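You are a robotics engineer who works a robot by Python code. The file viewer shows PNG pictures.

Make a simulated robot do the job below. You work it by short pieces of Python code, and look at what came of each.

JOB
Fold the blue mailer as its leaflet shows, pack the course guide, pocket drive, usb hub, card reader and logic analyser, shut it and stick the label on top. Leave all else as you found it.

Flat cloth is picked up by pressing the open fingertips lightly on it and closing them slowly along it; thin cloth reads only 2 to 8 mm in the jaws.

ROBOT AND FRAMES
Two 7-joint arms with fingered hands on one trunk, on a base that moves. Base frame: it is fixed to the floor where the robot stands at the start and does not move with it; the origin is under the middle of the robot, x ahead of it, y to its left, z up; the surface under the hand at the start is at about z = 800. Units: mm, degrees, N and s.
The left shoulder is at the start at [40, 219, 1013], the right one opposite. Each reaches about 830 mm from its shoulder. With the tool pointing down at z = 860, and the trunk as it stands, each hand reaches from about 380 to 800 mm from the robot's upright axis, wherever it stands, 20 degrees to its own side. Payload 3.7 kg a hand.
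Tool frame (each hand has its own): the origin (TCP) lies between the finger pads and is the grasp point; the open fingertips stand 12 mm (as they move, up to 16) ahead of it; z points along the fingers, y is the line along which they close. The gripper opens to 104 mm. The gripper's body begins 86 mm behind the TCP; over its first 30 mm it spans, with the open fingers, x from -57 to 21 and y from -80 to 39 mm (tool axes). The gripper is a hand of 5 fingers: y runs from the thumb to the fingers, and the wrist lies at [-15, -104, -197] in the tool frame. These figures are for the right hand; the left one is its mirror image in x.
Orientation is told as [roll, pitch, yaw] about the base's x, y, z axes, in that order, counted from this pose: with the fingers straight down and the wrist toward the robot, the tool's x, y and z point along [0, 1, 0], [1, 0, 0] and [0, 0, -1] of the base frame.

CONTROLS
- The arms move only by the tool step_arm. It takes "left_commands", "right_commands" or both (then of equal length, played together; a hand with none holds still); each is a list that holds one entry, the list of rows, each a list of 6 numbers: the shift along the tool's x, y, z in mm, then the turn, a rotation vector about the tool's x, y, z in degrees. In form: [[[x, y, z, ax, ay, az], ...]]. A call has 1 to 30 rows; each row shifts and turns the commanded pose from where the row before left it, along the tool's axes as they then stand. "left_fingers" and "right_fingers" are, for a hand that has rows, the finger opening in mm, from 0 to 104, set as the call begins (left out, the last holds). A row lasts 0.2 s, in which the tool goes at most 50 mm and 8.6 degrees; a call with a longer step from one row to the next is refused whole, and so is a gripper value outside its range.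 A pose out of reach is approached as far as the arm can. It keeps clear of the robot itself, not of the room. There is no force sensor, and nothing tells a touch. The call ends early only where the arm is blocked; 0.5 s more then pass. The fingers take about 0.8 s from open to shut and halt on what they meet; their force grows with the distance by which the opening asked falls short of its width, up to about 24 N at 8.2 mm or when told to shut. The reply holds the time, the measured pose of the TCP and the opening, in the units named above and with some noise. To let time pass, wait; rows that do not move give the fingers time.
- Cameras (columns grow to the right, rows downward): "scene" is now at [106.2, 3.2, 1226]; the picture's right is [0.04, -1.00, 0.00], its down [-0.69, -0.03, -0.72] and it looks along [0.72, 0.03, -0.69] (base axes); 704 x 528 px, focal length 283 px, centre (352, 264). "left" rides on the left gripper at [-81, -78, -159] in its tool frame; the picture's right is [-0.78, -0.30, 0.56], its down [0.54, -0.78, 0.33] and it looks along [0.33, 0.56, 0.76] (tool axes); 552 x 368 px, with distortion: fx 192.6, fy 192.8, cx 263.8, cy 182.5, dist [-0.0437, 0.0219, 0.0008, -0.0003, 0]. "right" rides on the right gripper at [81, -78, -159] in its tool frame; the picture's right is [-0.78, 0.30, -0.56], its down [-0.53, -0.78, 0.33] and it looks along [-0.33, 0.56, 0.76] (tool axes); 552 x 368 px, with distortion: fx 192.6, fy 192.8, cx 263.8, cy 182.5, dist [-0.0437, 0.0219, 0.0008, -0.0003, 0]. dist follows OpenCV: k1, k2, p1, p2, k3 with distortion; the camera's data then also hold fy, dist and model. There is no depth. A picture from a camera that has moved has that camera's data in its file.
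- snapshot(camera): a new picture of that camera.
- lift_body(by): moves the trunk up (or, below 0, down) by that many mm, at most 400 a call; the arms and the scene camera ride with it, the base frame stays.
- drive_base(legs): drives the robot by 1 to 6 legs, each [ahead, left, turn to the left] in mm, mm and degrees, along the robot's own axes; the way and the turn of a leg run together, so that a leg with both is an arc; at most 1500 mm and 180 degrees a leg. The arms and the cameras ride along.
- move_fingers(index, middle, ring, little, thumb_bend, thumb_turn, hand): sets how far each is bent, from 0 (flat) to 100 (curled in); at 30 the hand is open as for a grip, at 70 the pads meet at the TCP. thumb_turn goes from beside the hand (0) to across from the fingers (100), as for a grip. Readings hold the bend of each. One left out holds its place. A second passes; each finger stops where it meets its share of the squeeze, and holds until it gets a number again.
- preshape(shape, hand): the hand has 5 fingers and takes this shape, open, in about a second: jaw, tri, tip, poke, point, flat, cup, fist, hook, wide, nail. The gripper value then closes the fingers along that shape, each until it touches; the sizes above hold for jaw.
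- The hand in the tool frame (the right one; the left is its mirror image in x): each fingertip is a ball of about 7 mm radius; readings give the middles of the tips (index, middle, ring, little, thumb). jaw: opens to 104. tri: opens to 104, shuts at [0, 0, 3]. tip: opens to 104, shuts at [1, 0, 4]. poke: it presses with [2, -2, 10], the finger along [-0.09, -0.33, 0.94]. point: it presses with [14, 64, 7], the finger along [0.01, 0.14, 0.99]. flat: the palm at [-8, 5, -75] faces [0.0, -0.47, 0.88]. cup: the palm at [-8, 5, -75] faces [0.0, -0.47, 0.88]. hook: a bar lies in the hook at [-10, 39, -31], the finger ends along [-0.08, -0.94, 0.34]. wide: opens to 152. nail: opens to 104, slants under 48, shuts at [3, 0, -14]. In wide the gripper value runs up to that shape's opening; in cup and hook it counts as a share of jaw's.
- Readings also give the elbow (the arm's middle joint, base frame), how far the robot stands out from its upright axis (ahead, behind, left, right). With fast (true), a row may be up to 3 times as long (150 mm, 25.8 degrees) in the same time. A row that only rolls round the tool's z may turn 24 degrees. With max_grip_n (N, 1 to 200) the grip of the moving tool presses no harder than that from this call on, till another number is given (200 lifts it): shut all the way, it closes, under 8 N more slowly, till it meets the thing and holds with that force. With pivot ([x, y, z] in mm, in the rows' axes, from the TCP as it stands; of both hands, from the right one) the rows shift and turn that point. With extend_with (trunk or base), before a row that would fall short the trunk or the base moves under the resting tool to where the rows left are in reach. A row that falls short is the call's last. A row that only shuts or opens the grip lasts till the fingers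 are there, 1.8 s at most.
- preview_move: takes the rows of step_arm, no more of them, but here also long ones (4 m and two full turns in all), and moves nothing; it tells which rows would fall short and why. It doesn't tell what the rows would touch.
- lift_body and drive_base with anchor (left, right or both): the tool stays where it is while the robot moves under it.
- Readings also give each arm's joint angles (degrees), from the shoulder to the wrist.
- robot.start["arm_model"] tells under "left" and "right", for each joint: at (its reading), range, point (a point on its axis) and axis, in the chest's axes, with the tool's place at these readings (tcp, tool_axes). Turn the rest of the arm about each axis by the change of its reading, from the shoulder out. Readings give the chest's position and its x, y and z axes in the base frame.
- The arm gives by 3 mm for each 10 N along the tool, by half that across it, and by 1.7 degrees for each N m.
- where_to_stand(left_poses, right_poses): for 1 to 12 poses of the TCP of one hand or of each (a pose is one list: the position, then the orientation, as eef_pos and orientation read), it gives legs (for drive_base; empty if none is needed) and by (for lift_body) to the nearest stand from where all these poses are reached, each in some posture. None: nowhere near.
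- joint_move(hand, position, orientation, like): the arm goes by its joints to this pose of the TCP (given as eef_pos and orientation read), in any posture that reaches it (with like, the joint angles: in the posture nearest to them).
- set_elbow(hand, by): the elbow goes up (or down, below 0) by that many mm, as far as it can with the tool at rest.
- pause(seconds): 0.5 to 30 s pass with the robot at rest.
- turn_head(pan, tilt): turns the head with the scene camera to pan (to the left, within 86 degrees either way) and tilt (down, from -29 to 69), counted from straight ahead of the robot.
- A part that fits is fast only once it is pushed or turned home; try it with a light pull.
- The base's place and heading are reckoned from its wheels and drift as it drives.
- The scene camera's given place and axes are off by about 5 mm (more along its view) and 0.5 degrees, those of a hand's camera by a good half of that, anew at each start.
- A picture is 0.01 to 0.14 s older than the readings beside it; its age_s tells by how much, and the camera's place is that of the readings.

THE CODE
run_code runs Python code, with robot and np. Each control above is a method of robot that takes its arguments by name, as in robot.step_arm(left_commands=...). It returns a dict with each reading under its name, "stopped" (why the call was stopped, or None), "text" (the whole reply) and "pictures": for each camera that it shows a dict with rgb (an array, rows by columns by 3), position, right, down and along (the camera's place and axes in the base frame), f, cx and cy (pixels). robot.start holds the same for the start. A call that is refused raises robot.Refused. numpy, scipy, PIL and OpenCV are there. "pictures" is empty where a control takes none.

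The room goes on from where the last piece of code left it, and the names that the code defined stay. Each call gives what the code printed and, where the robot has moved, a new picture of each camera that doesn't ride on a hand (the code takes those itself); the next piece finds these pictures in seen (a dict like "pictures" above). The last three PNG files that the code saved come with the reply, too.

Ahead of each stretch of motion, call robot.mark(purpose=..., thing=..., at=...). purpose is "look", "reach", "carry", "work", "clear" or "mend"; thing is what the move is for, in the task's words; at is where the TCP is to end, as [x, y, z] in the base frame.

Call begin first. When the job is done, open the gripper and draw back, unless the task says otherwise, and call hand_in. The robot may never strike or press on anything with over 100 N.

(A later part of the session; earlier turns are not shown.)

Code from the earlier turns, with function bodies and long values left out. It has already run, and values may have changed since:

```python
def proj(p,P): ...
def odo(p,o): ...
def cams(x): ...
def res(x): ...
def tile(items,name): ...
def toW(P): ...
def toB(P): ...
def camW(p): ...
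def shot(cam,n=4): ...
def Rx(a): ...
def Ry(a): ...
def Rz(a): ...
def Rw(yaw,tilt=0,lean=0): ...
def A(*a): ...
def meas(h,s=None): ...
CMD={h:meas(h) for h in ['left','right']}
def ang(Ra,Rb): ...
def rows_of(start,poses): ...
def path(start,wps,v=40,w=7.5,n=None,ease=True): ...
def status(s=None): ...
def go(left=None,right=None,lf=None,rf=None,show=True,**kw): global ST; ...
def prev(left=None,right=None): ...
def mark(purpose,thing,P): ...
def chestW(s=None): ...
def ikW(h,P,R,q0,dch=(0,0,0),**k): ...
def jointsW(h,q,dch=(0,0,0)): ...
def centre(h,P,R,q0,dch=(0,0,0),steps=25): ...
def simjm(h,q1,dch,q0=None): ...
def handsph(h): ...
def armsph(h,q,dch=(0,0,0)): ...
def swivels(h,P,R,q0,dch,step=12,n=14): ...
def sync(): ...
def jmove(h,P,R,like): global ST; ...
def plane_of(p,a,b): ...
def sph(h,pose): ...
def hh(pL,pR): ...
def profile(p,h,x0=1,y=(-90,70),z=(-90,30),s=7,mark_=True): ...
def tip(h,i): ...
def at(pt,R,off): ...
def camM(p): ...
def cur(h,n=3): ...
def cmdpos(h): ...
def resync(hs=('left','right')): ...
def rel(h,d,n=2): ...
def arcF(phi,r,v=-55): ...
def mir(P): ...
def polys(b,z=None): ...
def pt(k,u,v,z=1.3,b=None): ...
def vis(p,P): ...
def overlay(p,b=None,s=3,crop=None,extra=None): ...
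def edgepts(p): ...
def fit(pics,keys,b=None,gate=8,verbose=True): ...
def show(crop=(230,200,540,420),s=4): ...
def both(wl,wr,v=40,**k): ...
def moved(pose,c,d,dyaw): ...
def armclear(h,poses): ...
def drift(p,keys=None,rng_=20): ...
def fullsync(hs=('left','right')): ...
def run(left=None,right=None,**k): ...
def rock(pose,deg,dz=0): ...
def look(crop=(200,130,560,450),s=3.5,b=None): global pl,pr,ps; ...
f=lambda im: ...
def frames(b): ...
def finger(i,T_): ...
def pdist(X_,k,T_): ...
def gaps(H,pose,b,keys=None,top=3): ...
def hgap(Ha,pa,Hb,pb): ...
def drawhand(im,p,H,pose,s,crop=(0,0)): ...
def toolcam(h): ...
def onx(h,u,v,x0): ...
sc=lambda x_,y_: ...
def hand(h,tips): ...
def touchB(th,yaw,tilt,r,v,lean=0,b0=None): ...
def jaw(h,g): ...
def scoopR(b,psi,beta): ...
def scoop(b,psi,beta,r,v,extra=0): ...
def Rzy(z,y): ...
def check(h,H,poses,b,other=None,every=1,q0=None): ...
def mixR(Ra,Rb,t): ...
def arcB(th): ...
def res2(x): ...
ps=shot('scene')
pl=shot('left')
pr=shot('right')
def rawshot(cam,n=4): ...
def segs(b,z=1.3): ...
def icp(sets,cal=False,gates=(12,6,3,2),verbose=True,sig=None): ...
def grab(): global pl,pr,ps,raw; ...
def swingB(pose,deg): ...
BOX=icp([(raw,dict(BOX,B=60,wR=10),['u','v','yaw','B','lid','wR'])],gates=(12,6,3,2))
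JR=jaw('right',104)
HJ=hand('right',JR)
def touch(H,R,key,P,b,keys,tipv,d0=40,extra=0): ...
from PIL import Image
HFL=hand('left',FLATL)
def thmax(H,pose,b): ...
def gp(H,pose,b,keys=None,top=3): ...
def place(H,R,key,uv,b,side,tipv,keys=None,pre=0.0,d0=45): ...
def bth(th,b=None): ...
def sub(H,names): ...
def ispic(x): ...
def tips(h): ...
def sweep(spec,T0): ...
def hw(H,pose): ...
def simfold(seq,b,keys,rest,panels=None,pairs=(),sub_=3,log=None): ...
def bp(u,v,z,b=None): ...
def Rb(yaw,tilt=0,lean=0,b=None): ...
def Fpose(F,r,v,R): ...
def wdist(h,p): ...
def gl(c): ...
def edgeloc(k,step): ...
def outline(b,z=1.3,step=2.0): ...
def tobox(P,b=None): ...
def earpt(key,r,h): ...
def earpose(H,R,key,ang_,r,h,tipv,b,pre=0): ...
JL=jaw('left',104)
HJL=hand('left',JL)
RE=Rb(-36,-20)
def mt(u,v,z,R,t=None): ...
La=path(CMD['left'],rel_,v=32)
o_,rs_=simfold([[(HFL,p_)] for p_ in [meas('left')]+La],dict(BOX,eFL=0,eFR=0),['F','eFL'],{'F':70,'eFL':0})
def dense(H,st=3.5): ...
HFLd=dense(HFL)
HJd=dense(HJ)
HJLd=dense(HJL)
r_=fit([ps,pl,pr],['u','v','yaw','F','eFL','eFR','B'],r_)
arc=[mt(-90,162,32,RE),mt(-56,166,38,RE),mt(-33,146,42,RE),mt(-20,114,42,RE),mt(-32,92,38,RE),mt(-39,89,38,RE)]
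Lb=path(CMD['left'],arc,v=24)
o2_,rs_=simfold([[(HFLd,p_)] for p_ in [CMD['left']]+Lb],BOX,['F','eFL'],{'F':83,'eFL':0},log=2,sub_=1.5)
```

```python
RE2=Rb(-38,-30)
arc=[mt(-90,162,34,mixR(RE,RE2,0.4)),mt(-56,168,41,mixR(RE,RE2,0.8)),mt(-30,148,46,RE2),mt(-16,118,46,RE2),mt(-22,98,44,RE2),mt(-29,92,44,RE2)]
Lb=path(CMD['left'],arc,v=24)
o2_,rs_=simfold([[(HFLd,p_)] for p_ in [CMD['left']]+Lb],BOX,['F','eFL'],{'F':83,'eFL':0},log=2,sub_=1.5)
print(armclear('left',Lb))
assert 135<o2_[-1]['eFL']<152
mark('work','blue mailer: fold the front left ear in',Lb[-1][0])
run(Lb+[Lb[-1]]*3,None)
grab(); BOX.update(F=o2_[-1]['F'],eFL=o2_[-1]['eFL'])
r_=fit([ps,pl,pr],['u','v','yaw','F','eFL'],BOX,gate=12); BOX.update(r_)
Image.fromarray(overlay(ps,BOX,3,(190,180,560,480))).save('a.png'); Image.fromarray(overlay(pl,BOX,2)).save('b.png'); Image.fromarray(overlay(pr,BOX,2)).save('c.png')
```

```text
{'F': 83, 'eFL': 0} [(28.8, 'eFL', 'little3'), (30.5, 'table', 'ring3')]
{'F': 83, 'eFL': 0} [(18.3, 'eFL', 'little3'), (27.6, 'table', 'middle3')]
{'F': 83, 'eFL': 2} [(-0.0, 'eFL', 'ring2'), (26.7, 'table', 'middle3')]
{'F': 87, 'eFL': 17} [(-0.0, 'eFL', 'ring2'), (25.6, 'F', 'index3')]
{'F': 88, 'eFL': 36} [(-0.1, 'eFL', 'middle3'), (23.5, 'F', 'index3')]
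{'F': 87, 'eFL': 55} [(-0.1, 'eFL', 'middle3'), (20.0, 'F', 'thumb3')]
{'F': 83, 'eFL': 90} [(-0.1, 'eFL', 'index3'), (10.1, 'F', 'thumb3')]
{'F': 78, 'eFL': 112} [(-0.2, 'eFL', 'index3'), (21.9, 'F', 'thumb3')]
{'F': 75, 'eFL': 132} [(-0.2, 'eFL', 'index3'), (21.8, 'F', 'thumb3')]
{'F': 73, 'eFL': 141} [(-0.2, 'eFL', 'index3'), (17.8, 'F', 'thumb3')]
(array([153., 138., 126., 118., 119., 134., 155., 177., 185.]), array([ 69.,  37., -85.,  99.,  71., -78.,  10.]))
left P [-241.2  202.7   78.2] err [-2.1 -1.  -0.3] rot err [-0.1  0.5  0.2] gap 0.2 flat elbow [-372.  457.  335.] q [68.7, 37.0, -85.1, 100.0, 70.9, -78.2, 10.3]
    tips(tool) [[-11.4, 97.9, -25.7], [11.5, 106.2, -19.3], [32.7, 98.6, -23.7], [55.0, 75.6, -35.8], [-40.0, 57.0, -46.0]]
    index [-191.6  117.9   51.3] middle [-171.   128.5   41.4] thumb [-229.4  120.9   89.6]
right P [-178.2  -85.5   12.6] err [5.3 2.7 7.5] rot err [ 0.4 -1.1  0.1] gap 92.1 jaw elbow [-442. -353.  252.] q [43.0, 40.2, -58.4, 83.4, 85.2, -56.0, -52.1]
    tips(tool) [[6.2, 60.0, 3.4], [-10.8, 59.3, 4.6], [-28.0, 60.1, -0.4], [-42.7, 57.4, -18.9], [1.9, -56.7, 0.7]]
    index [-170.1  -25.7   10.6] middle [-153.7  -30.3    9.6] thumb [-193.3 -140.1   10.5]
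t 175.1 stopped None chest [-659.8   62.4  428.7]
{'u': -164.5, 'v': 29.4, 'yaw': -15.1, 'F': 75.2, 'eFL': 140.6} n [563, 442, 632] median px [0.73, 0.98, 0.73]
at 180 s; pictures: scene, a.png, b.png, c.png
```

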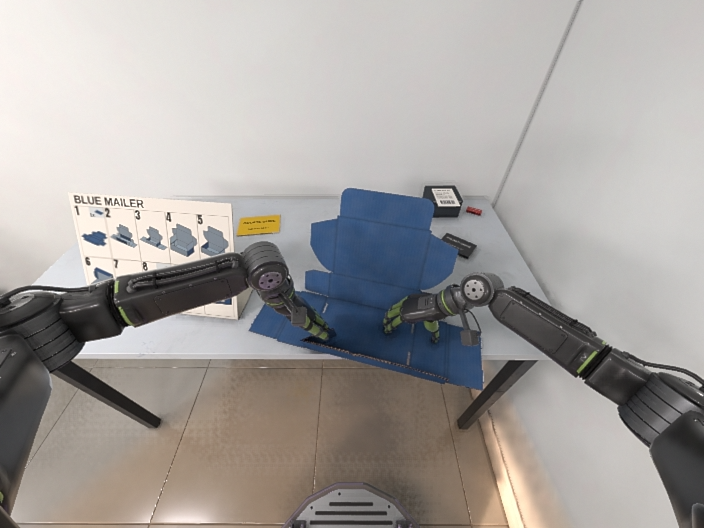

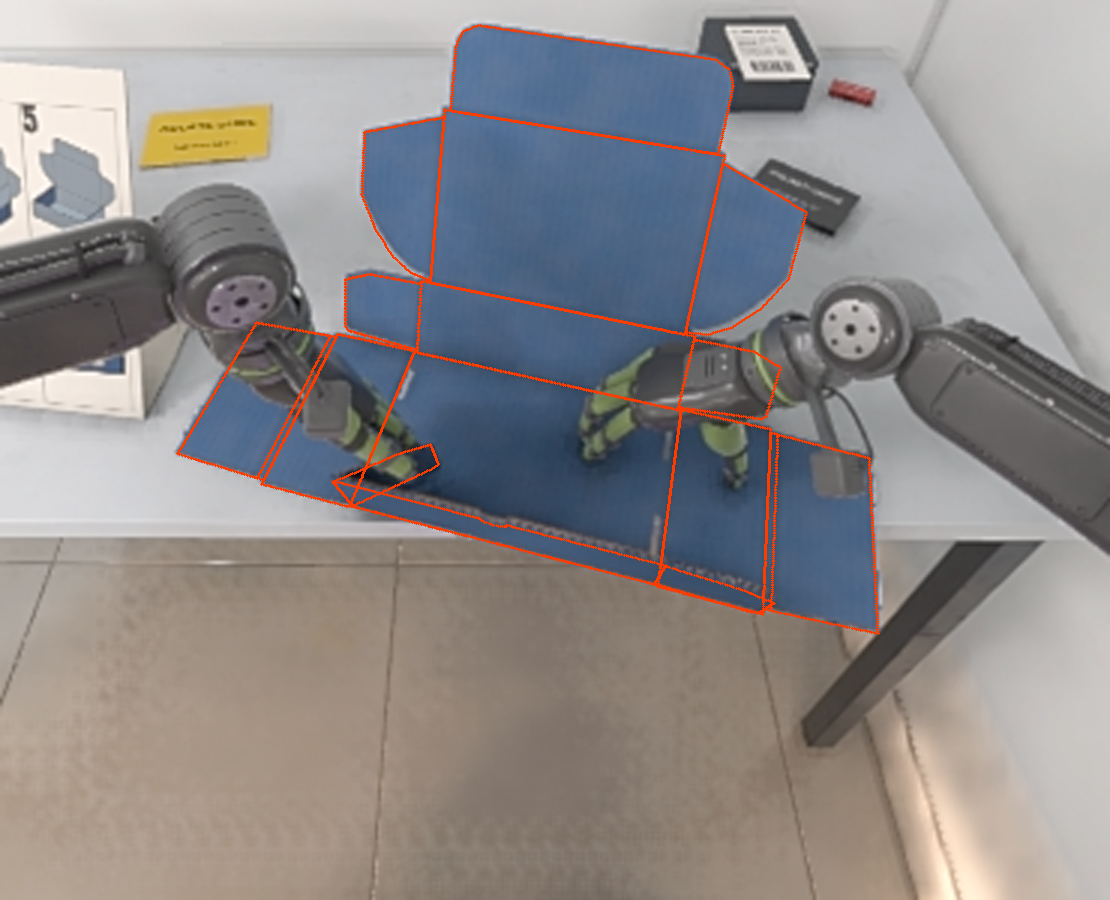

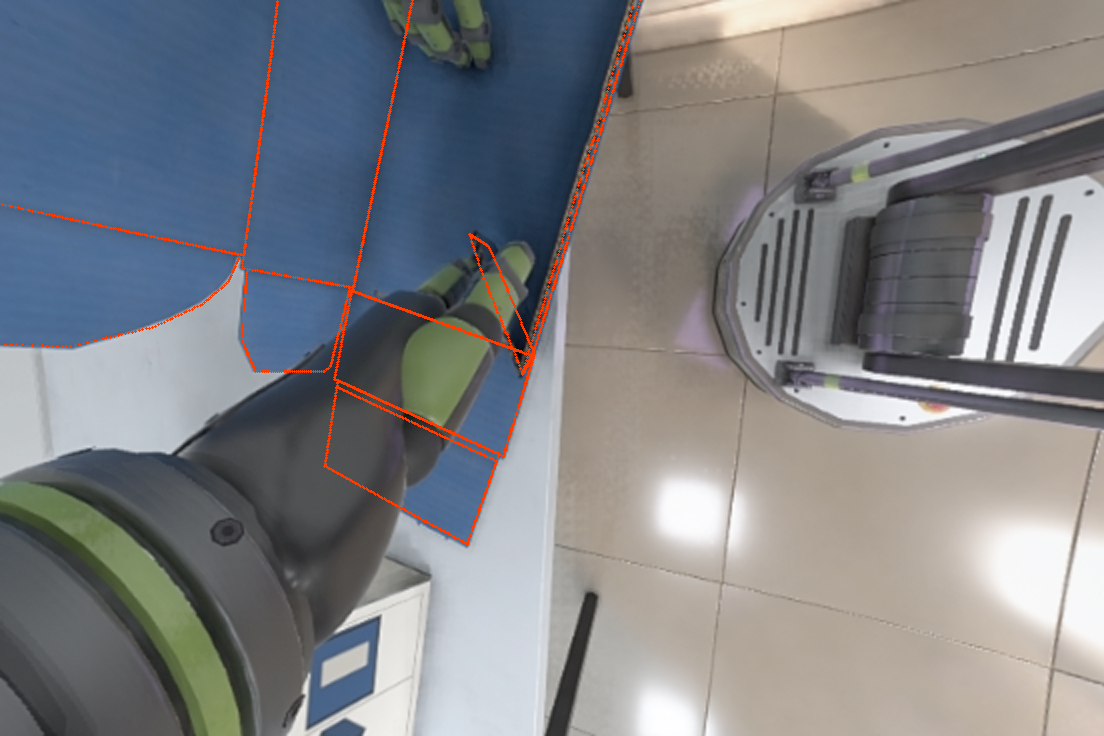

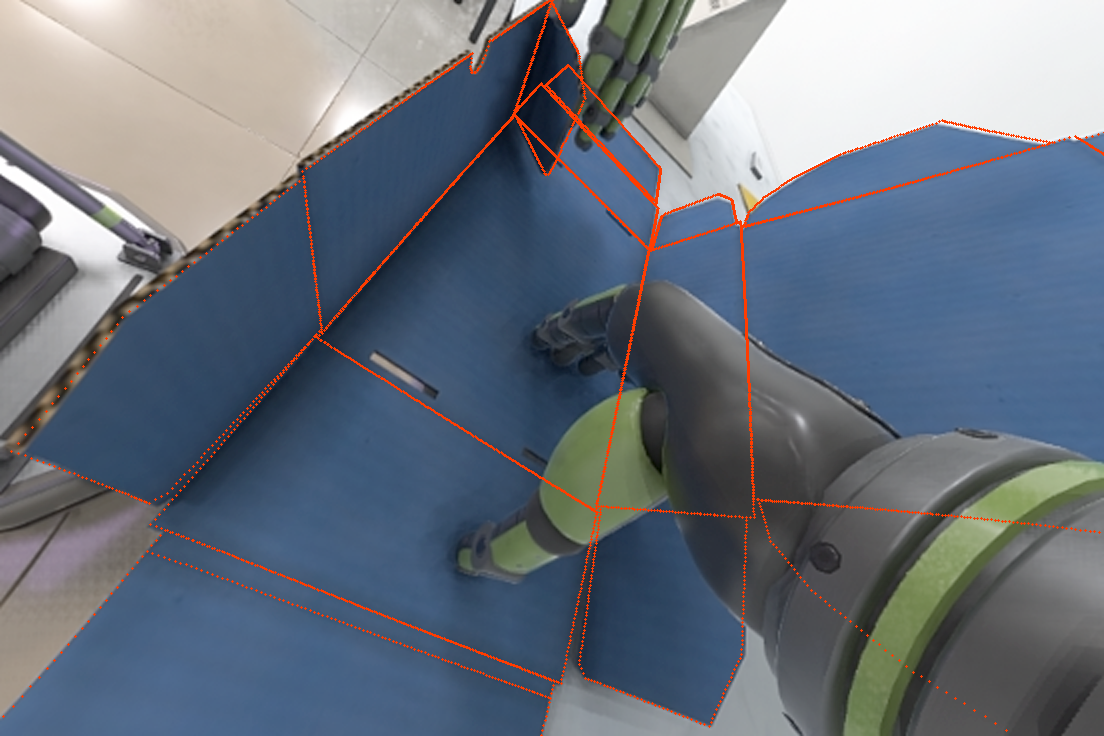

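```python
B1=dict(BOX,F=83,eFL=80)
RK=Rb(-10,-24)
def jl(u,v,z,R=None): return at(bp(u,v,z),RK if R is None else R,JL[0])
Pk=jl(42,230,56)
La=path(CMD['left'],[mt(-10,116,47,RE2),mt(0,160,52,mixR(RE2,RK,0.3)),Pk],v=34)
o2_,rs_=simfold([[(HFLd,p_)] for p_ in [CMD['left']]+La],BOX,['F','eFL'],{'F':83,'eFL':80},log=2,sub_=2)
print(gaps(HFL,Pk,B1,top=2),gaps(HJL,Pk,B1,top=2),gaps(hand('left',jaw('left',0)),Pk,B1,top=2),armclear('left',La))
arcB=[jl(95,222,42),jl(120,205,34),jl(116,182,32),jl(84,179,39),jl(57,165,47),jl(41,134,52),jl(43,108,52),jl(54,86,50),jl(66,78,48)]
Lb=path(Pk,arcB,v=24)
o3_,rs_=simfold([[(HJLd,p_)] for p_ in [Pk]+Lb],B1,['B','eBL','lid','wL'],{'B':71,'eBL':-6,'lid':-3.8,'wL':0},log=3,sub_=2)
print(armclear('left',Lb),min(hgap(HJL,p_,HJ,meas('right'))[0] for p_ in Lb))
```

```text
{'F': 74, 'eFL': 141} [(-0.2, 'eFL', 'index3'), (16.8, 'F', 'thumb3')]
{'F': 78, 'eFL': 126} [(-0.1, 'eFL', 'index3'), (23.4, 'F', 'thumb3')]
{'F': 83, 'eFL': 95} [(-0.0, 'eFL', 'index3'), (28.7, 'F', 'thumb3')]
{'F': 83, 'eFL': 80} [(9.6, 'eFL', 'index3'), (45.3, 'oL', 'middle3')]
{'F': 83, 'eFL': 80} [(33.0, 'eFL', 'thumb3'), (48.0, 'oL', 'middle3')]
{'F': 83, 'eFL': 80} [(32.9, 'eBL', 'middle3'), (50.5, 'iL', 'middle3')]
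{'F': 83, 'eFL': 80} [(22.4, 'eBL', 'index3'), (54.2, 'table', 'middle3')]
[(22.4, 'eBL', 'index3', (146, 213, 28)), (54.2, 'table', 'middle3')] [(47.3, 'iL', 'middle3', (45, 247, 57)), (49.9, 'table', 'middle3')] [(68.4, 'iL', 'index3', (-5, 238, 78)), (71.0, 'table', 'index3')] (array([172., 139., 111.,  89.,  67.,  59.]), array([ 70.,  35., -80.,  71.,  72., -71.,  12.]))
{'B': 71, 'eBL': -6, 'lid': -4, 'wL': 0} [(47.3, 'iL', 'middle3'), (49.9, 'table', 'middle3'), (51.8, 'sL', 'index3')]
{'B': 71, 'eBL': -6, 'lid': -4, 'wL': 0} [(44.4, 'iL', 'middle3'), (47.0, 'table', 'middle3'), (48.4, 'eBL', 'index2')]
{'B': 71, 'eBL': -6, 'lid': -4, 'wL': 0} [(28.5, 'eBL', 'index2'), (38.6, 'iL', 'middle3'), (41.2, 'table', 'middle3')]
{'B': 71, 'eBL': -6, 'lid': -4, 'wL': 0} [(12.3, 'eBL', 'index2'), (35.4, 'table', 'middle3'), (37.4, 'iL', 'index3')]
{'B': 71, 'eBL': -6, 'lid': -4, 'wL': 0} [(8.9, 'eBL', 'index3'), (18.3, 'wL', 'palm'), (29.0, 'table', 'middle3')]
{'B': 71, 'eBL': -6, 'lid': -4, 'wL': 0} [(-0.0, 'wL', 'palm'), (8.5, 'eBL', 'index2'), (26.1, 'table', 'middle3')]
{'B': 73, 'eBL': 0, 'lid': -4, 'wL': 0} [(-0.0, 'eBL', 'index2'), (4.6, 'wL', 'index1'), (28.3, 'table', 'middle3')]
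{'B': 76, 'eBL': 22, 'lid': -4, 'wL': 0} [(-0.0, 'eBL', 'index3'), (16.4, 'wL', 'index1'), (31.8, 'oL', 'middle3')]
{'B': 79, 'eBL': 45, 'lid': -4, 'wL': 0} [(-0.1, 'eBL', 'index2'), (19.9, 'wL', 'middle1'), (37.8, 'oL', 'middle3')]
{'B': 77, 'eBL': 73, 'lid': -4, 'wL': 0} [(-0.1, 'eBL', 'index2'), (24.0, 'wL', 'middle1'), (39.5, 'B', 'index2')]
{'B': 69, 'eBL': 99, 'lid': -4, 'wL': 0} [(-0.1, 'eBL', 'index2'), (26.1, 'eFL', 'thumb3'), (37.5, 'F', 'thumb3')]
{'B': 64, 'eBL': 119, 'lid': -4, 'wL': 0} [(-0.1, 'eBL', 'index2'), (17.0, 'eFL', 'thumb3'), (30.9, 'F', 'thumb3')]
{'B': 60, 'eBL': 138, 'lid': -4, 'wL': 0} [(-0.1, 'eBL', 'index2'), (22.4, 'eFL', 'thumb3'), (30.4, 'B', 'middle2')]
{'B': 57, 'eBL': 147, 'lid': -4, 'wL': 0} [(-0.1, 'eBL', 'index2'), (23.4, 'B', 'middle2'), (26.5, 'eFL', 'thumb3')]
(array([ 59.,  56.,  58.,  66.,  89.,  95., 104., 118., 139., 161., 182., 199., 201.]), array([ 71.,  17., -83.,  69.,  66., -73.,  28.])) 116
at 180 s; pictures: none, as the robot has not moved
```

```python
mark('reach','blue mailer: back left ear',Pk[0])
run(La,None,show=False)
ST=robot.preshape(shape='jaw',hand='left'); status()
grab(); BOX.update(F=83,eFL=80)
r_=fit([ps,pl,pr],['eFL'],BOX,gate=15); r_=fit([ps,pl,pr],['u','v','yaw','F','eFL','B','eBL','wL'],r_); BOX.update(r_)
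Image.fromarray(overlay(ps,BOX,3,(190,180,560,480))).save('a.png'); Image.fromarray(overlay(pl,BOX,2)).save('b.png')
```

```text
left P [-108.1  269.7   82.2] err [ 1.1  1.4 -0.5] rot err [-0.4  0.1 -0.2] gap 99.7 jaw elbow [-361.  446.  340.] q [70.4, 34.7, -79.3, 71.7, 72.6, -71.4, 11.4]
    tips(tool) [[-6.6, 61.9, 2.3], [10.8, 62.3, 3.9], [27.6, 63.7, -1.0], [45.2, 60.9, -21.5], [-9.5, -53.8, 4.1]]
    index [-60.6 239.8  55.1] middle [-53.4 255.6  53.3] thumb [-158.   282.9  100.3]
right P [-179.2  -86.8   11. ] err [4.4 1.4 5.9] rot err [ 0.4 -1.  -0.1] gap 91.6 jaw elbow [-441. -353.  250.] q [42.9, 40.2, -58.4, 83.6, 85.1, -55.9, -51.8]
    tips(tool) [[6.2, 60.0, 3.4], [-10.8, 59.3, 4.6], [-28.0, 60.1, -0.4], [-42.7, 57.4, -18.9], [1.0, -58.1, 1.2]]
    index [-170.9  -27.     8.9] middle [-154.5  -31.7    7.9] thumb [-193.9 -142.9    8.5]
t 183.1 stopped None chest [-659.6   62.6  428.8]
{'eFL': 45.0} n [599, 531, 622] median px [0.77, 1.43, 0.77]
{'u': -163.5, 'v': 32.0, 'yaw': -15.1, 'F': 75.7, 'eFL': 78.4, 'B': 71.0, 'eBL': -8.1, 'wL': -0.7} n [598, 726, 596] median px [0.61, 0.84, 0.58]
at 188 s; pictures: scene, a.png, b.png
```

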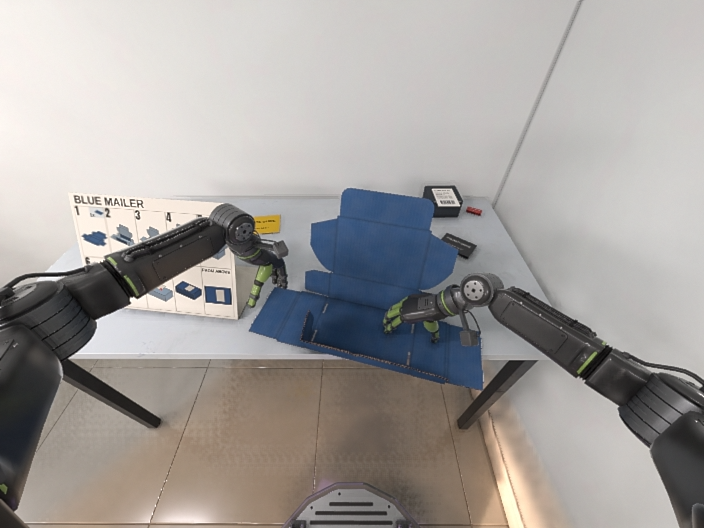

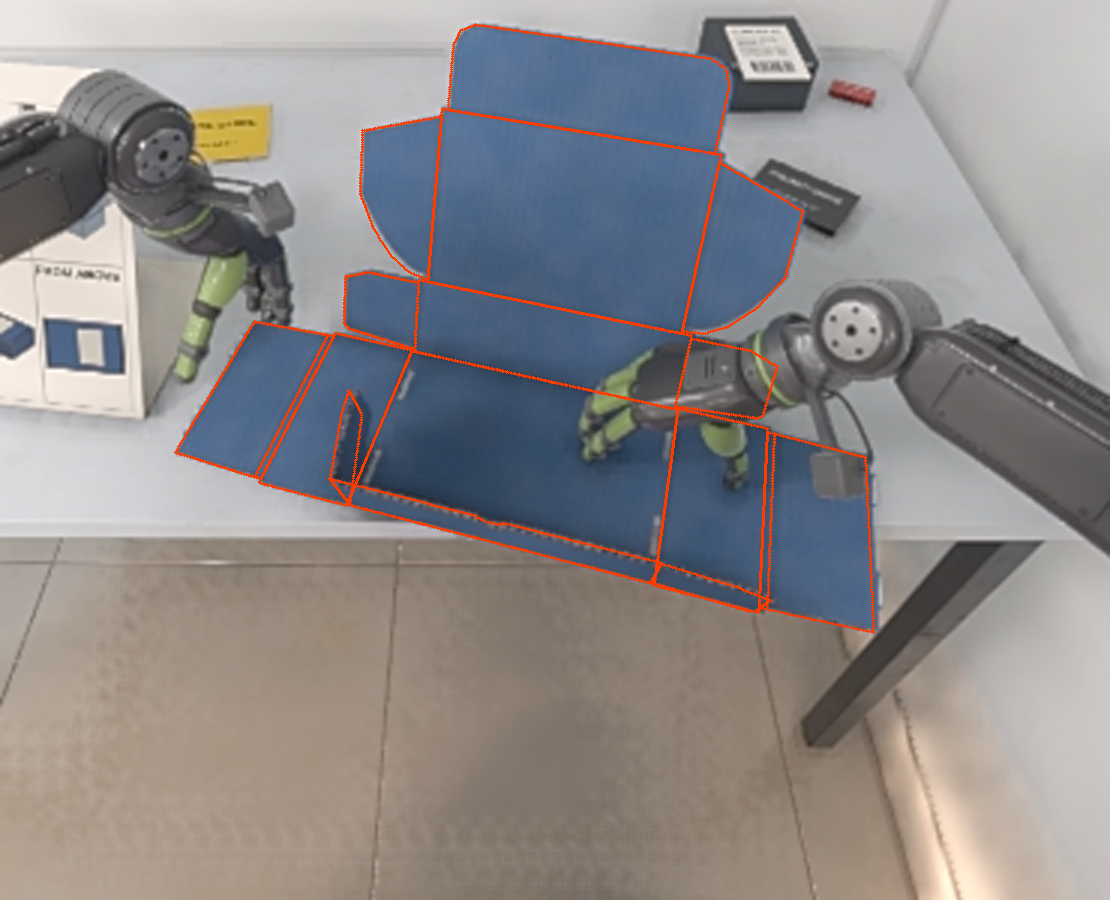

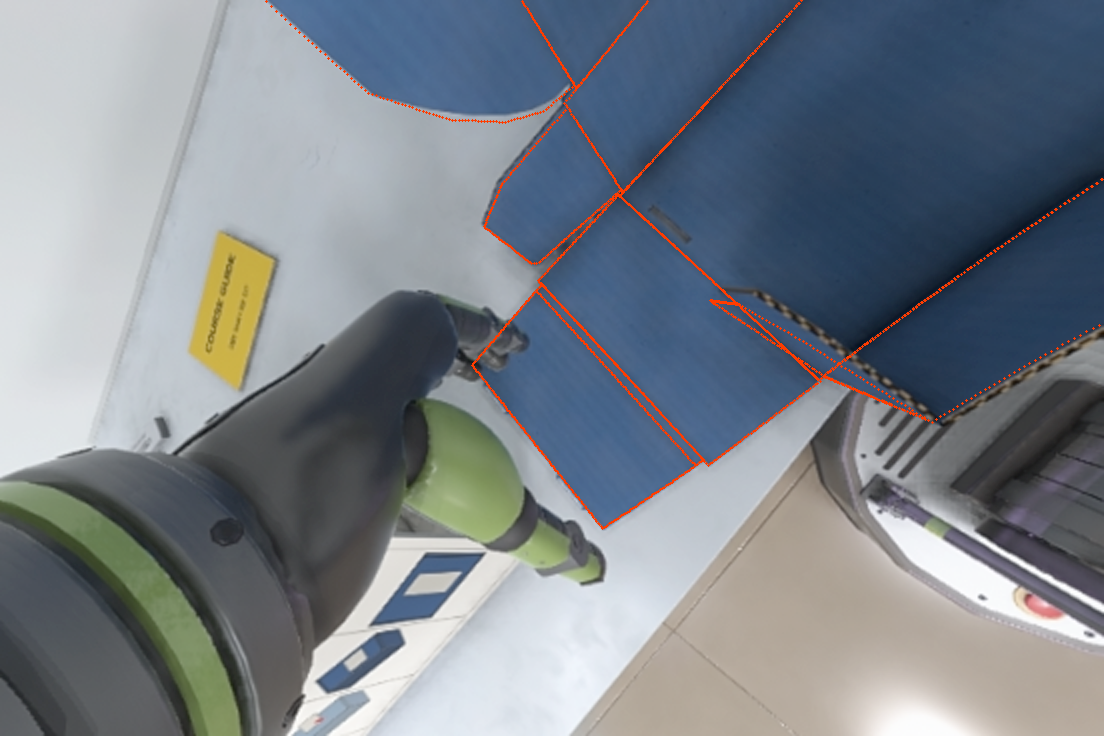

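```python
r_=fit([pl,pr],['eFL','F'],dict(BOX,eFL=86,v=30),gate=4); BOX.update(r_); BOX['v']=30.3
Ra=Rb(0,-24); Rb2=Rb(15,-24); Rc2=Rb(25,-20)
arcB=[jl(95,222,42),jl(121,207,34),jl(116,186,32),jl(84,183,40,Ra),jl(54,168,50,Rb(8,-26)),jl(33,134,46,Rb2),jl(32,104,38,Rc2),jl(43,80,35,Rc2),jl(50,74,34,Rc2)]
Lb=path(CMD['left'],arcB,v=24)
o3_,rs_=simfold([[(HJLd,p_)] for p_ in [CMD['left']]+Lb],BOX,['B','eBL','lid','wL'],{'B':71,'eBL':-8,'lid':-3.8,'wL':0},log=3,sub_=2)
print(armclear('left',Lb),min(hgap(HJL,p_,HJ,meas('right'))[0] for p_ in Lb))
```

```text
{'eFL': 80.3, 'F': 74.4} n [720, 692] median px [1.74, 1.04]
{'B': 71, 'eBL': -8, 'lid': -4, 'wL': 0} [(47.3, 'iL', 'middle3'), (49.9, 'table', 'middle3'), (51.4, 'sL', 'index3')]
{'B': 71, 'eBL': -8, 'lid': -4, 'wL': 0} [(44.4, 'iL', 'middle3'), (47.0, 'table', 'middle3'), (48.9, 'sL', 'index3')]
{'B': 71, 'eBL': -8, 'lid': -4, 'wL': 0} [(30.1, 'eBL', 'index2'), (38.5, 'iL', 'middle3'), (41.1, 'table', 'middle3')]
{'B': 71, 'eBL': -8, 'lid': -4, 'wL': 0} [(12.8, 'eBL', 'index2'), (35.1, 'table', 'middle3'), (37.6, 'iL', 'index3')]
{'B': 71, 'eBL': -8, 'lid': -4, 'wL': 0} [(8.9, 'eBL', 'index3'), (17.7, 'wL', 'palm'), (28.6, 'table', 'middle3')]
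{'B': 71, 'eBL': -8, 'lid': -4, 'wL': 0} [(0.8, 'wL', 'palm'), (5.0, 'eBL', 'index3'), (25.9, 'table', 'middle3')]
{'B': 73, 'eBL': 3, 'lid': -4, 'wL': 0} [(-0.0, 'eBL', 'index3'), (9.6, 'wL', 'index1'), (29.5, 'table', 'middle3')]
{'B': 75, 'eBL': 24, 'lid': -4, 'wL': 0} [(-0.1, 'eBL', 'index3'), (21.6, 'wL', 'index1'), (33.6, 'oL', 'middle3')]
{'B': 75, 'eBL': 44, 'lid': -4, 'wL': 0} [(-0.1, 'eBL', 'index3'), (29.8, 'wL', 'index1'), (30.3, 'eFL', 'thumb3')]
{'B': 74, 'eBL': 63, 'lid': -4, 'wL': 0} [(-0.1, 'eBL', 'index3'), (16.1, 'eFL', 'thumb3'), (40.8, 'wL', 'middle1')]
{'B': 72, 'eBL': 83, 'lid': -4, 'wL': 0} [(-0.1, 'eBL', 'index3'), (12.4, 'eFL', 'thumb3'), (29.2, 'F', 'thumb3')]
{'B': 70, 'eBL': 99, 'lid': -4, 'wL': 0} [(-0.2, 'eBL', 'index3'), (22.7, 'F', 'thumb3'), (29.3, 'eFL', 'thumb3')]
{'B': 69, 'eBL': 115, 'lid': -4, 'wL': 0} [(-0.2, 'eBL', 'index3'), (22.6, 'F', 'thumb3'), (24.9, 'eFL', 'ring3')]
{'B': 67, 'eBL': 136, 'lid': -4, 'wL': 0} [(-0.2, 'eBL', 'index3'), (26.5, 'base', 'middle3'), (29.1, 'table', 'middle3')]
{'B': 66, 'eBL': 146, 'lid': -4, 'wL': 0} [(-0.2, 'eBL', 'index3'), (25.3, 'base', 'middle3'), (27.9, 'table', 'middle3')]
(array([ 59.,  55.,  57.,  64.,  87.,  97., 108., 115., 127., 145., 164., 182., 205., 214.]), array([ 68.,  15., -85.,  78.,  53., -80.,  75.])) 99
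at 188 s; pictures: none, as the robot has not moved
```

```python
mark('work','blue mailer: fold the back left ear in',Lb[-1][0])
run(Lb,None)
grab(); BOX.update(B=66,eBL=143,eFL=82)
r_=fit([ps,pl,pr],['u','v','yaw','F','B','eBL'],BOX,gate=8); BOX.update(r_)
Image.fromarray(overlay(ps,BOX,3,(190,180,560,480))).save('a.png'); Image.fromarray(overlay(pl,BOX,2)).save('b.png'); Image.fromarray(overlay(pr,BOX,2)).save('c.png')
```

```text
left P [-154.1   83.5   58.5] err [-3.6 -1.7  1.5] rot err [-0.   0.1 -0.2] gap 95.5 jaw elbow [-332.  347.  312.] q [68.0, 15.6, -85.2, 79.2, 53.0, -80.2, 75.7]
    tips(tool) [[-5.1, 49.1, 5.2], [11.0, 59.0, 4.0], [27.7, 59.7, 0.0], [42.9, 56.5, -18.8], [0.1, -58.9, 2.0]]
    index [-109.5   85.9   36.7] middle [-102.7  103.4   34.5] thumb [-209.3   74.3   76.9]
right P [-179.5  -86.6   11.1] err [4.1 1.5 6. ] rot err [ 0.5 -1.  -0.3] gap 92.0 jaw elbow [-441. -353.  250.] q [42.9, 40.2, -58.5, 83.7, 84.9, -55.8, -51.3]
    tips(tool) [[6.2, 60.0, 3.4], [-10.8, 59.3, 4.6], [-28.0, 60.1, -0.4], [-42.7, 57.4, -18.9], [0.0, -57.6, 0.4]]
    index [-170.9  -26.9    9.1] middle [-154.6  -31.6    8.1] thumb [-193.3 -142.5    9.3]
t 191.9 stopped None chest [-659.9   61.9  428.7]
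{'u': -164.8, 'v': 30.1, 'yaw': -15.1, 'F': 75.1, 'B': 69.6, 'eBL': 189.0} n [519, 240, 559] median px [0.46, 1.06, 0.8]
at 197 s; pictures: scene, a.png, b.png, c.png
```

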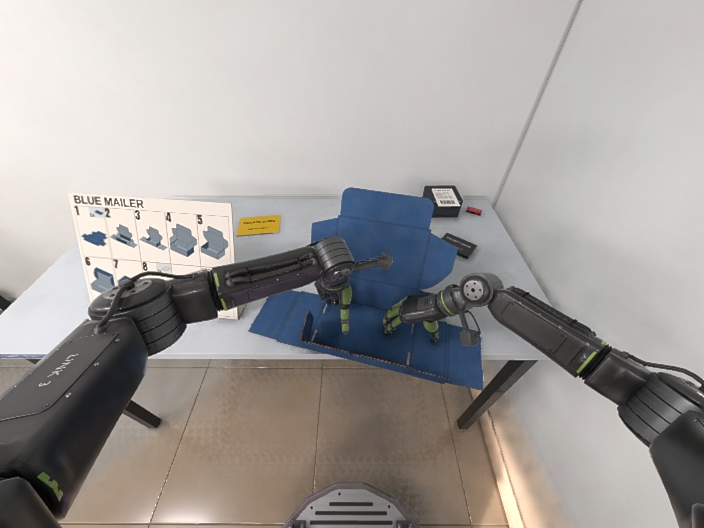

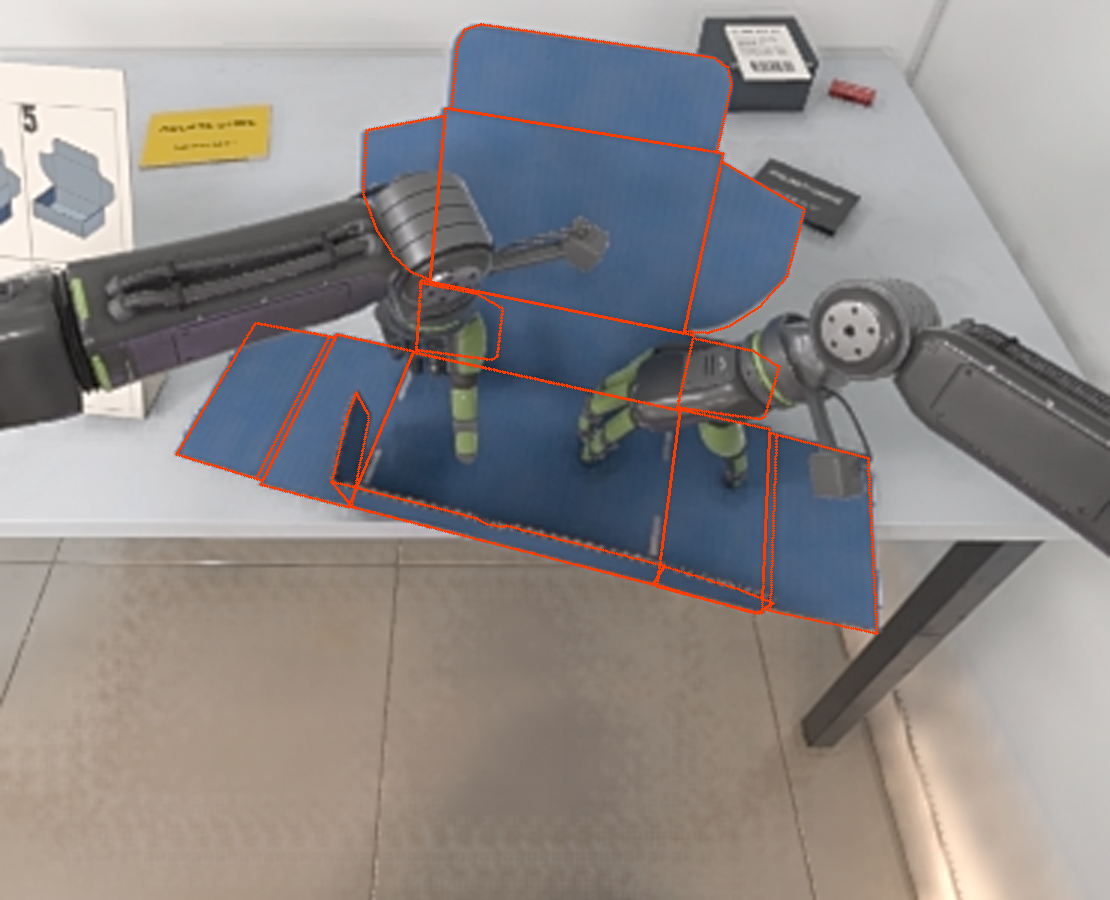

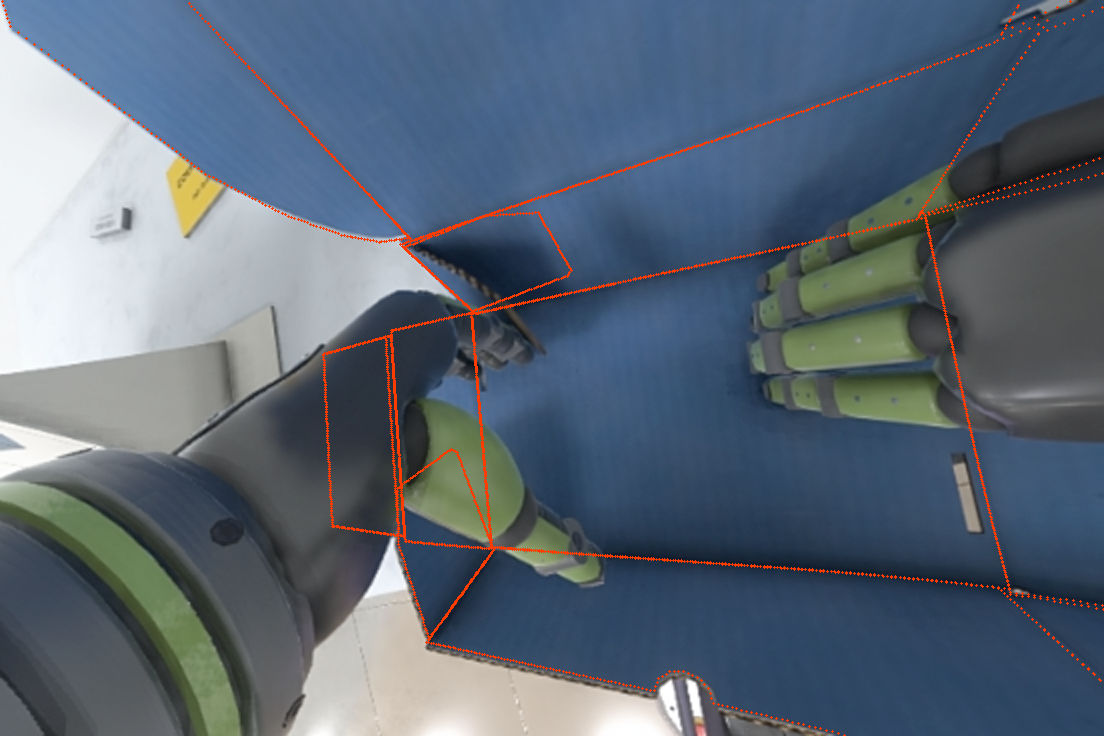

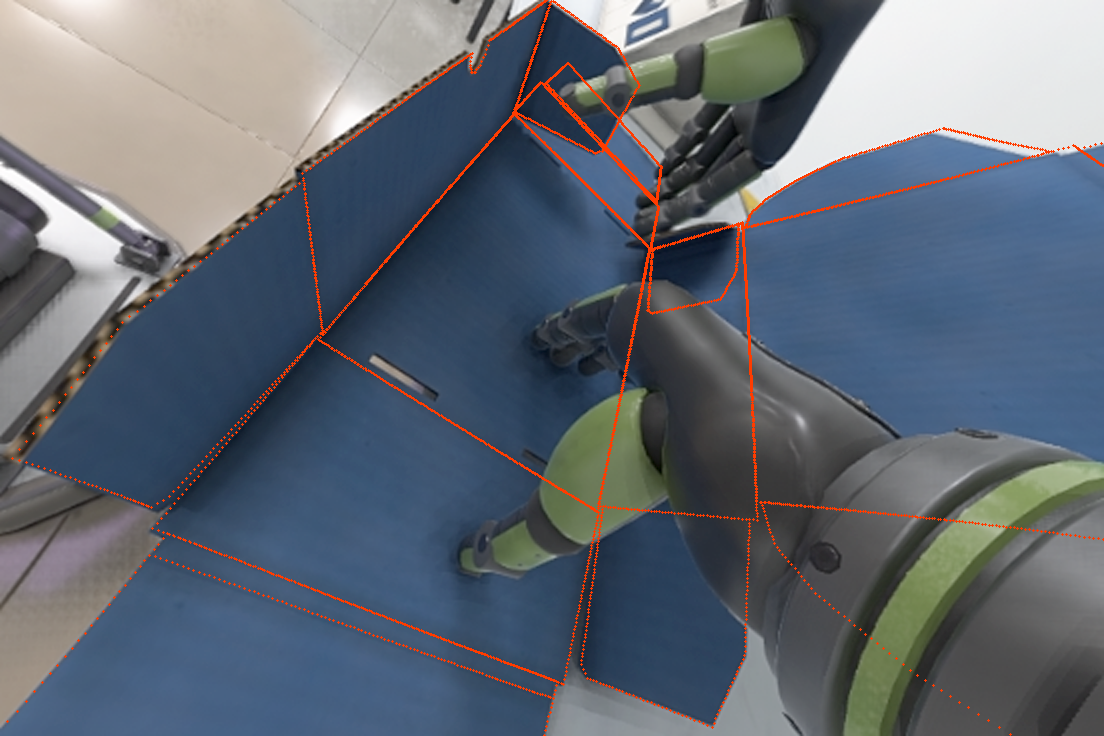

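```python
for a_ in (125,130,135,140): print(a_,(np.array(proj(pl,pt('eBL',87,197,1.3,dict(BOX,eBL=a_))))*2).round())
B2=dict(BOX,eBL=76,eFL=80,B=70,eBR=-7,eFR=-2,wR=9)
RLh=Rb(-15,0.7); HoL=at(bp(54,52,7.8),RLh,JL[1])
print(gaps(HJL,HoL,B2,top=5),tobox(HoL[0]+JL@HoL[1].T).round())
def jr(u,v,z,R,i=0): return at(bp(u,v,z),R,JR[i])
Ra=Rb(45,-10); Rb2=Rb(32,-10); Rc2=Rb(20,-10)
appB=[jr(15,-75,50,Rb(80,-4)),jr(45,-190,70,Rb(62,-8)),jr(92,-222,48,Rb(50,-10))]
arcB=[jr(120,-208,34,Ra),jr(114,-184,31,Ra),jr(80,-184,34,Ra),jr(48,-166,38,Rb2),jr(29,-134,40,Rb2),jr(31,-104,37,Rc2),jr(45,-79,34,Rc2),jr(57,-72,33,Rc2)]
Ra_=path(CMD['right'],[(CMD['right'][0]+[0,0,22],CMD['right'][1])]+appB[1:],v=36)
Rb_=path(Ra_[-1],arcB,v=24)
print([gaps(HJ,p_,B2,top=1)[0][:3] for p_ in Ra_])
o3_,rs_=simfold([[(HJd,p_)] for p_ in [Ra_[-1]]+Rb_],B2,['B','eBR','lid','wR'],{'B':70,'eBR':-7,'lid':-3.8,'wR':9},log=3,sub_=2)
print(armclear('right',Ra_+Rb_),min(hgap(HJ,p_,HJL,HoL) for p_ in Ra_+Rb_))
```

```text
125 [[518. 382.]]
130 [[526. 375.]]
135 [[534. 368.]]
140 [[541. 359.]]
[(-0.1, 'base', 'thumb3', (-64, 72, 10)), (2.5, 'table', 'thumb3'), (10.8, 'F', 'thumb3', (-86, 72, 21)), (17.1, 'B', 'ring3', (86, 68, 27)), (34.5, 'eBL', 'palm', (151, 205, 50))] [[ 50.  36.   9.]
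 [ 54.  52.   8.]
 [ 59.  68.  12.]
 [ 60.  83.  31.]
 [-64.  72.   8.]]
[(11.5, 'oR', 'thumb3'), (29.9, 'base', 'middle3'), (31.7, 'B', 'little3'), (27.3, 'wR', 'little3'), (31.3, 'wR', 'little2'), (31.2, 'eBR', 'ring3'), (22.0, 'eBR', 'middle2'), (19.4, 'eBR', 'middle2')]
{'B': 70, 'eBR': -7, 'lid': -4, 'wR': 9} [(19.2, 'eBR', 'index3'), (41.8, 'table', 'middle3'), (42.1, 'iR', 'index3')]
{'B': 70, 'eBR': -7, 'lid': -4, 'wR': 9} [(7.5, 'eBR', 'index3'), (35.2, 'table', 'middle3'), (42.0, 'oR', 'index3')]
{'B': 70, 'eBR': -7, 'lid': -4, 'wR': 9} [(2.3, 'eBR', 'index2'), (27.2, 'table', 'middle3'), (34.3, 'wR', 'palm')]
{'B': 72, 'eBR': -2, 'lid': -4, 'wR': 9} [(-0.0, 'eBR', 'index2'), (16.0, 'wR', 'index1'), (24.8, 'table', 'middle3')]
{'B': 78, 'eBR': 16, 'lid': -4, 'wR': 9} [(-0.0, 'eBR', 'index2'), (22.2, 'wR', 'middle1'), (25.9, 'oR', 'index3')]
{'B': 77, 'eBR': 34, 'lid': -4, 'wR': 9} [(-0.1, 'eBR', 'index2'), (26.1, 'wR', 'middle1'), (26.5, 'oR', 'middle3')]
{'B': 77, 'eBR': 52, 'lid': -4, 'wR': 9} [(-0.1, 'eBR', 'index2'), (28.3, 'wR', 'middle1'), (28.5, 'oR', 'middle3')]
{'B': 74, 'eBR': 72, 'lid': -4, 'wR': 9} [(-0.1, 'eBR', 'index2'), (30.2, 'oR', 'middle3'), (32.8, 'table', 'middle3')]
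{'B': 70, 'eBR': 91, 'lid': -4, 'wR': 9} [(-0.1, 'eBR', 'index2'), (24.1, 'eFR', 'thumb3'), (31.2, 'oR', 'middle3')]
{'B': 68, 'eBR': 106, 'lid': -4, 'wR': 9} [(-0.1, 'eBR', 'index2'), (15.4, 'eFR', 'thumb3'), (29.8, 'oR', 'middle3')]
{'B': 66, 'eBR': 121, 'lid': -4, 'wR': 9} [(-0.1, 'eBR', 'index2'), (12.9, 'eFR', 'thumb3'), (20.6, 'F', 'thumb3')]
{'B': 66, 'eBR': 141, 'lid': -4, 'wR': 9} [(-0.2, 'eBR', 'index3'), (25.1, 'base', 'middle3'), (25.2, 'F', 'thumb3')]
{'B': 60, 'eBR': 150, 'lid': -4, 'wR': 9} [(-0.1, 'eBR', 'index3'), (20.0, 'B', 'ring3'), (24.2, 'base', 'middle3')]
(array([126., 114.,  94.,  73.,  57.,  50.,  53.,  58.,  67.,  78.,  86.,  75.,  69.,  71.,  79.,  90., 111., 133., 151., 158.]), array([ 43.,  34., -60., 103.,  32., -80.,  52.])) (21, 'cam', 'cam')
at 197 s; pictures: none, as the robot has not moved
```

```python
BOX.update(eBL=143,B=69)
RLh=Rb(-22,0.7); HoL=at(bp(50,42,7.8),RLh,JL[1])
print(gaps(HJL,HoL,B2,top=5),min(hgap(HJ,p_,HJL,HoL) for p_ in Ra_[2:]+Rb_))
La=path(CMD['left'],[jl(28,72,46,Rb(18,-22)),jl(20,42,52,Rb(0,-22)),jl(38,28,30,Rb(-16,-8)),(HoL[0]+[0,0,4],RLh),(HoL[0]+[0,0,-7],RLh,8)],v=26)
o3_,rs_=simfold([[(HJLd,p_)] for p_ in [meas('left')]+La],BOX,['B','eBL'],{'B':70,'eBL':78},log=3,sub_=2)
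print([hgap(HJL,p_,HJ,meas('right'))[0] for p_ in La])
```

```text
[(-0.1, 'base', 'thumb3', (-64, 76, 10)), (2.5, 'table', 'thumb3'), (10.2, 'F', 'thumb3', (-86, 76, 21)), (19.0, 'B', 'ring3', (85, 57, 29)), (38.2, 'eFL', 'palm', (-182, 211, 40))] (33, 'cam', 'cam')
{'B': 65, 'eBL': 145} [(-0.2, 'eBL', 'index3'), (26.7, 'base', 'middle3'), (29.3, 'table', 'middle3')]
{'B': 66, 'eBL': 137} [(-0.1, 'eBL', 'index3'), (28.3, 'F', 'thumb3'), (31.7, 'base', 'middle3')]
{'B': 66, 'eBL': 124} [(-0.1, 'eBL', 'middle2'), (18.9, 'F', 'thumb3'), (33.8, 'eFL', 'little3')]
{'B': 61, 'eBL': 114} [(-0.1, 'eBL', 'ring2'), (17.3, 'F', 'thumb3'), (41.3, 'eFL', 'little3')]
{'B': 70, 'eBL': 78} [(17.4, 'F', 'thumb3'), (34.5, 'eBL', 'little2'), (43.2, 'base', 'middle3')]
{'B': 70, 'eBL': 78} [(13.0, 'F', 'thumb3'), (41.0, 'eBL', 'little2'), (43.4, 'base', 'middle3')]
{'B': 70, 'eBL': 78} [(8.8, 'F', 'thumb3'), (36.4, 'base', 'middle3'), (39.0, 'table', 'middle3')]
{'B': 70, 'eBL': 78} [(10.8, 'F', 'thumb3'), (25.7, 'base', 'middle3'), (28.3, 'table', 'middle3')]
{'B': 70, 'eBL': 78} [(11.8, 'F', 'thumb3'), (14.8, 'base', 'middle3'), (17.4, 'table', 'middle3')]
{'B': 70, 'eBL': 78} [(3.8, 'base', 'thumb3'), (6.4, 'table', 'thumb3'), (11.2, 'F', 'thumb3')]
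{'B': 70, 'eBL': 78} [(-4.8, 'base', 'thumb3'), (-2.2, 'table', 'thumb3'), (9.0, 'F', 'thumb3')]
{'B': 70, 'eBL': 78} [(-7.1, 'base', 'thumb3'), (-4.5, 'table', 'thumb3'), (8.5, 'F', 'thumb3')]
[111, 105, 93, 81, 74, 69, 65, 63, 61, 61, 61]
at 197 s; pictures: none, as the robot has not moved
```

```python
Ra_=path(CMD['right'],[(CMD['right'][0]+[0,0,14],CMD['right'][1],12),(CMD['right'][0]+[0,-8,40],CMD['right'][1])]+appB[1:],v=38)
print([gaps(HJ,p_,B2,top=1)[0][0] for p_ in Ra_])
R_=[CMD['right']]*6+Ra_
mark('reach','blue mailer: hold the base, and back right ear',Ra_[-1][0])
run(La,R_)
print(tobox(tips('left')).round())
grab(); BOX.update(B=70,eBL=82)
r_=fit([ps,pl,pr],['u','v','yaw','F','B','eBL','eFL','eBR'],BOX,gate=6); BOX.update(r_)
Image.fromarray(overlay(ps,BOX,3,(190,180,560,480))).save('a.png'); Image.fromarray(overlay(pl,BOX,2)).save('b.png'); Image.fromarray(overlay(pr,BOX,2)).save('c.png')
```

```text
[-3.1, 16.6, 35.6, 32.0, 26.5, 30.4, 31.7, 22.2, 19.4]
left P [-158.8   83.6   11.2] err [ 0.5 -0.9  7.1] rot err [-0.8 -1.   0.1] gap 97.9 jaw elbow [-369.  413.  282.] q [60.1, 28.0, -90.3, 90.3, 37.1, -44.0, 42.3]
    tips(tool) [[-5.6, 59.5, 2.3], [11.0, 60.1, 4.1], [27.7, 59.7, 0.0], [42.9, 56.5, -18.8], [0.0, -60.8, 1.2]]
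    index [-114.6   43.3   11. ] middle [-104.1   56.2    9.2] thumb [-207.3  120.1    7.9]
right P [-175.8 -244.8   56.6] err [ 1.5  1.2 -4.6] rot err [-0.4 -0.5 -0.1] gap 101.7 jaw elbow [-490. -419.  305.] q [43.8, 58.4, -55.6, 93.6, 69.9, -57.6, -6.8]
    tips(tool) [[6.2, 60.0, 3.4], [-10.8, 59.3, 4.6], [-28.0, 60.1, -0.4], [-42.7, 57.4, -18.9], [0.3, -60.4, 2.3]]
    index [-131.2 -206.4   43. ] middle [-122.2 -220.9   42.1] thumb [-225.2 -278.7   64.6]
t 200.9 stopped None chest [-661.1   61.9  426.9]
[[ 45.  26.  11.]
 [ 52.  41.   9.]
 [ 58.  57.  13.]
 [ 60.  72.  32.]
 [-64.  76.   8.]]
{'u': -163.3, 'v': 27.9, 'yaw': -14.3, 'F': 77.9, 'B': 68.9, 'eBL': 78.9, 'eFL': -9.0, 'eBR': -4.4} n [582, 259, 400] median px [0.42, 0.77, 1.2]
at 201 s; pictures: scene, a.png, b.png, c.png
```

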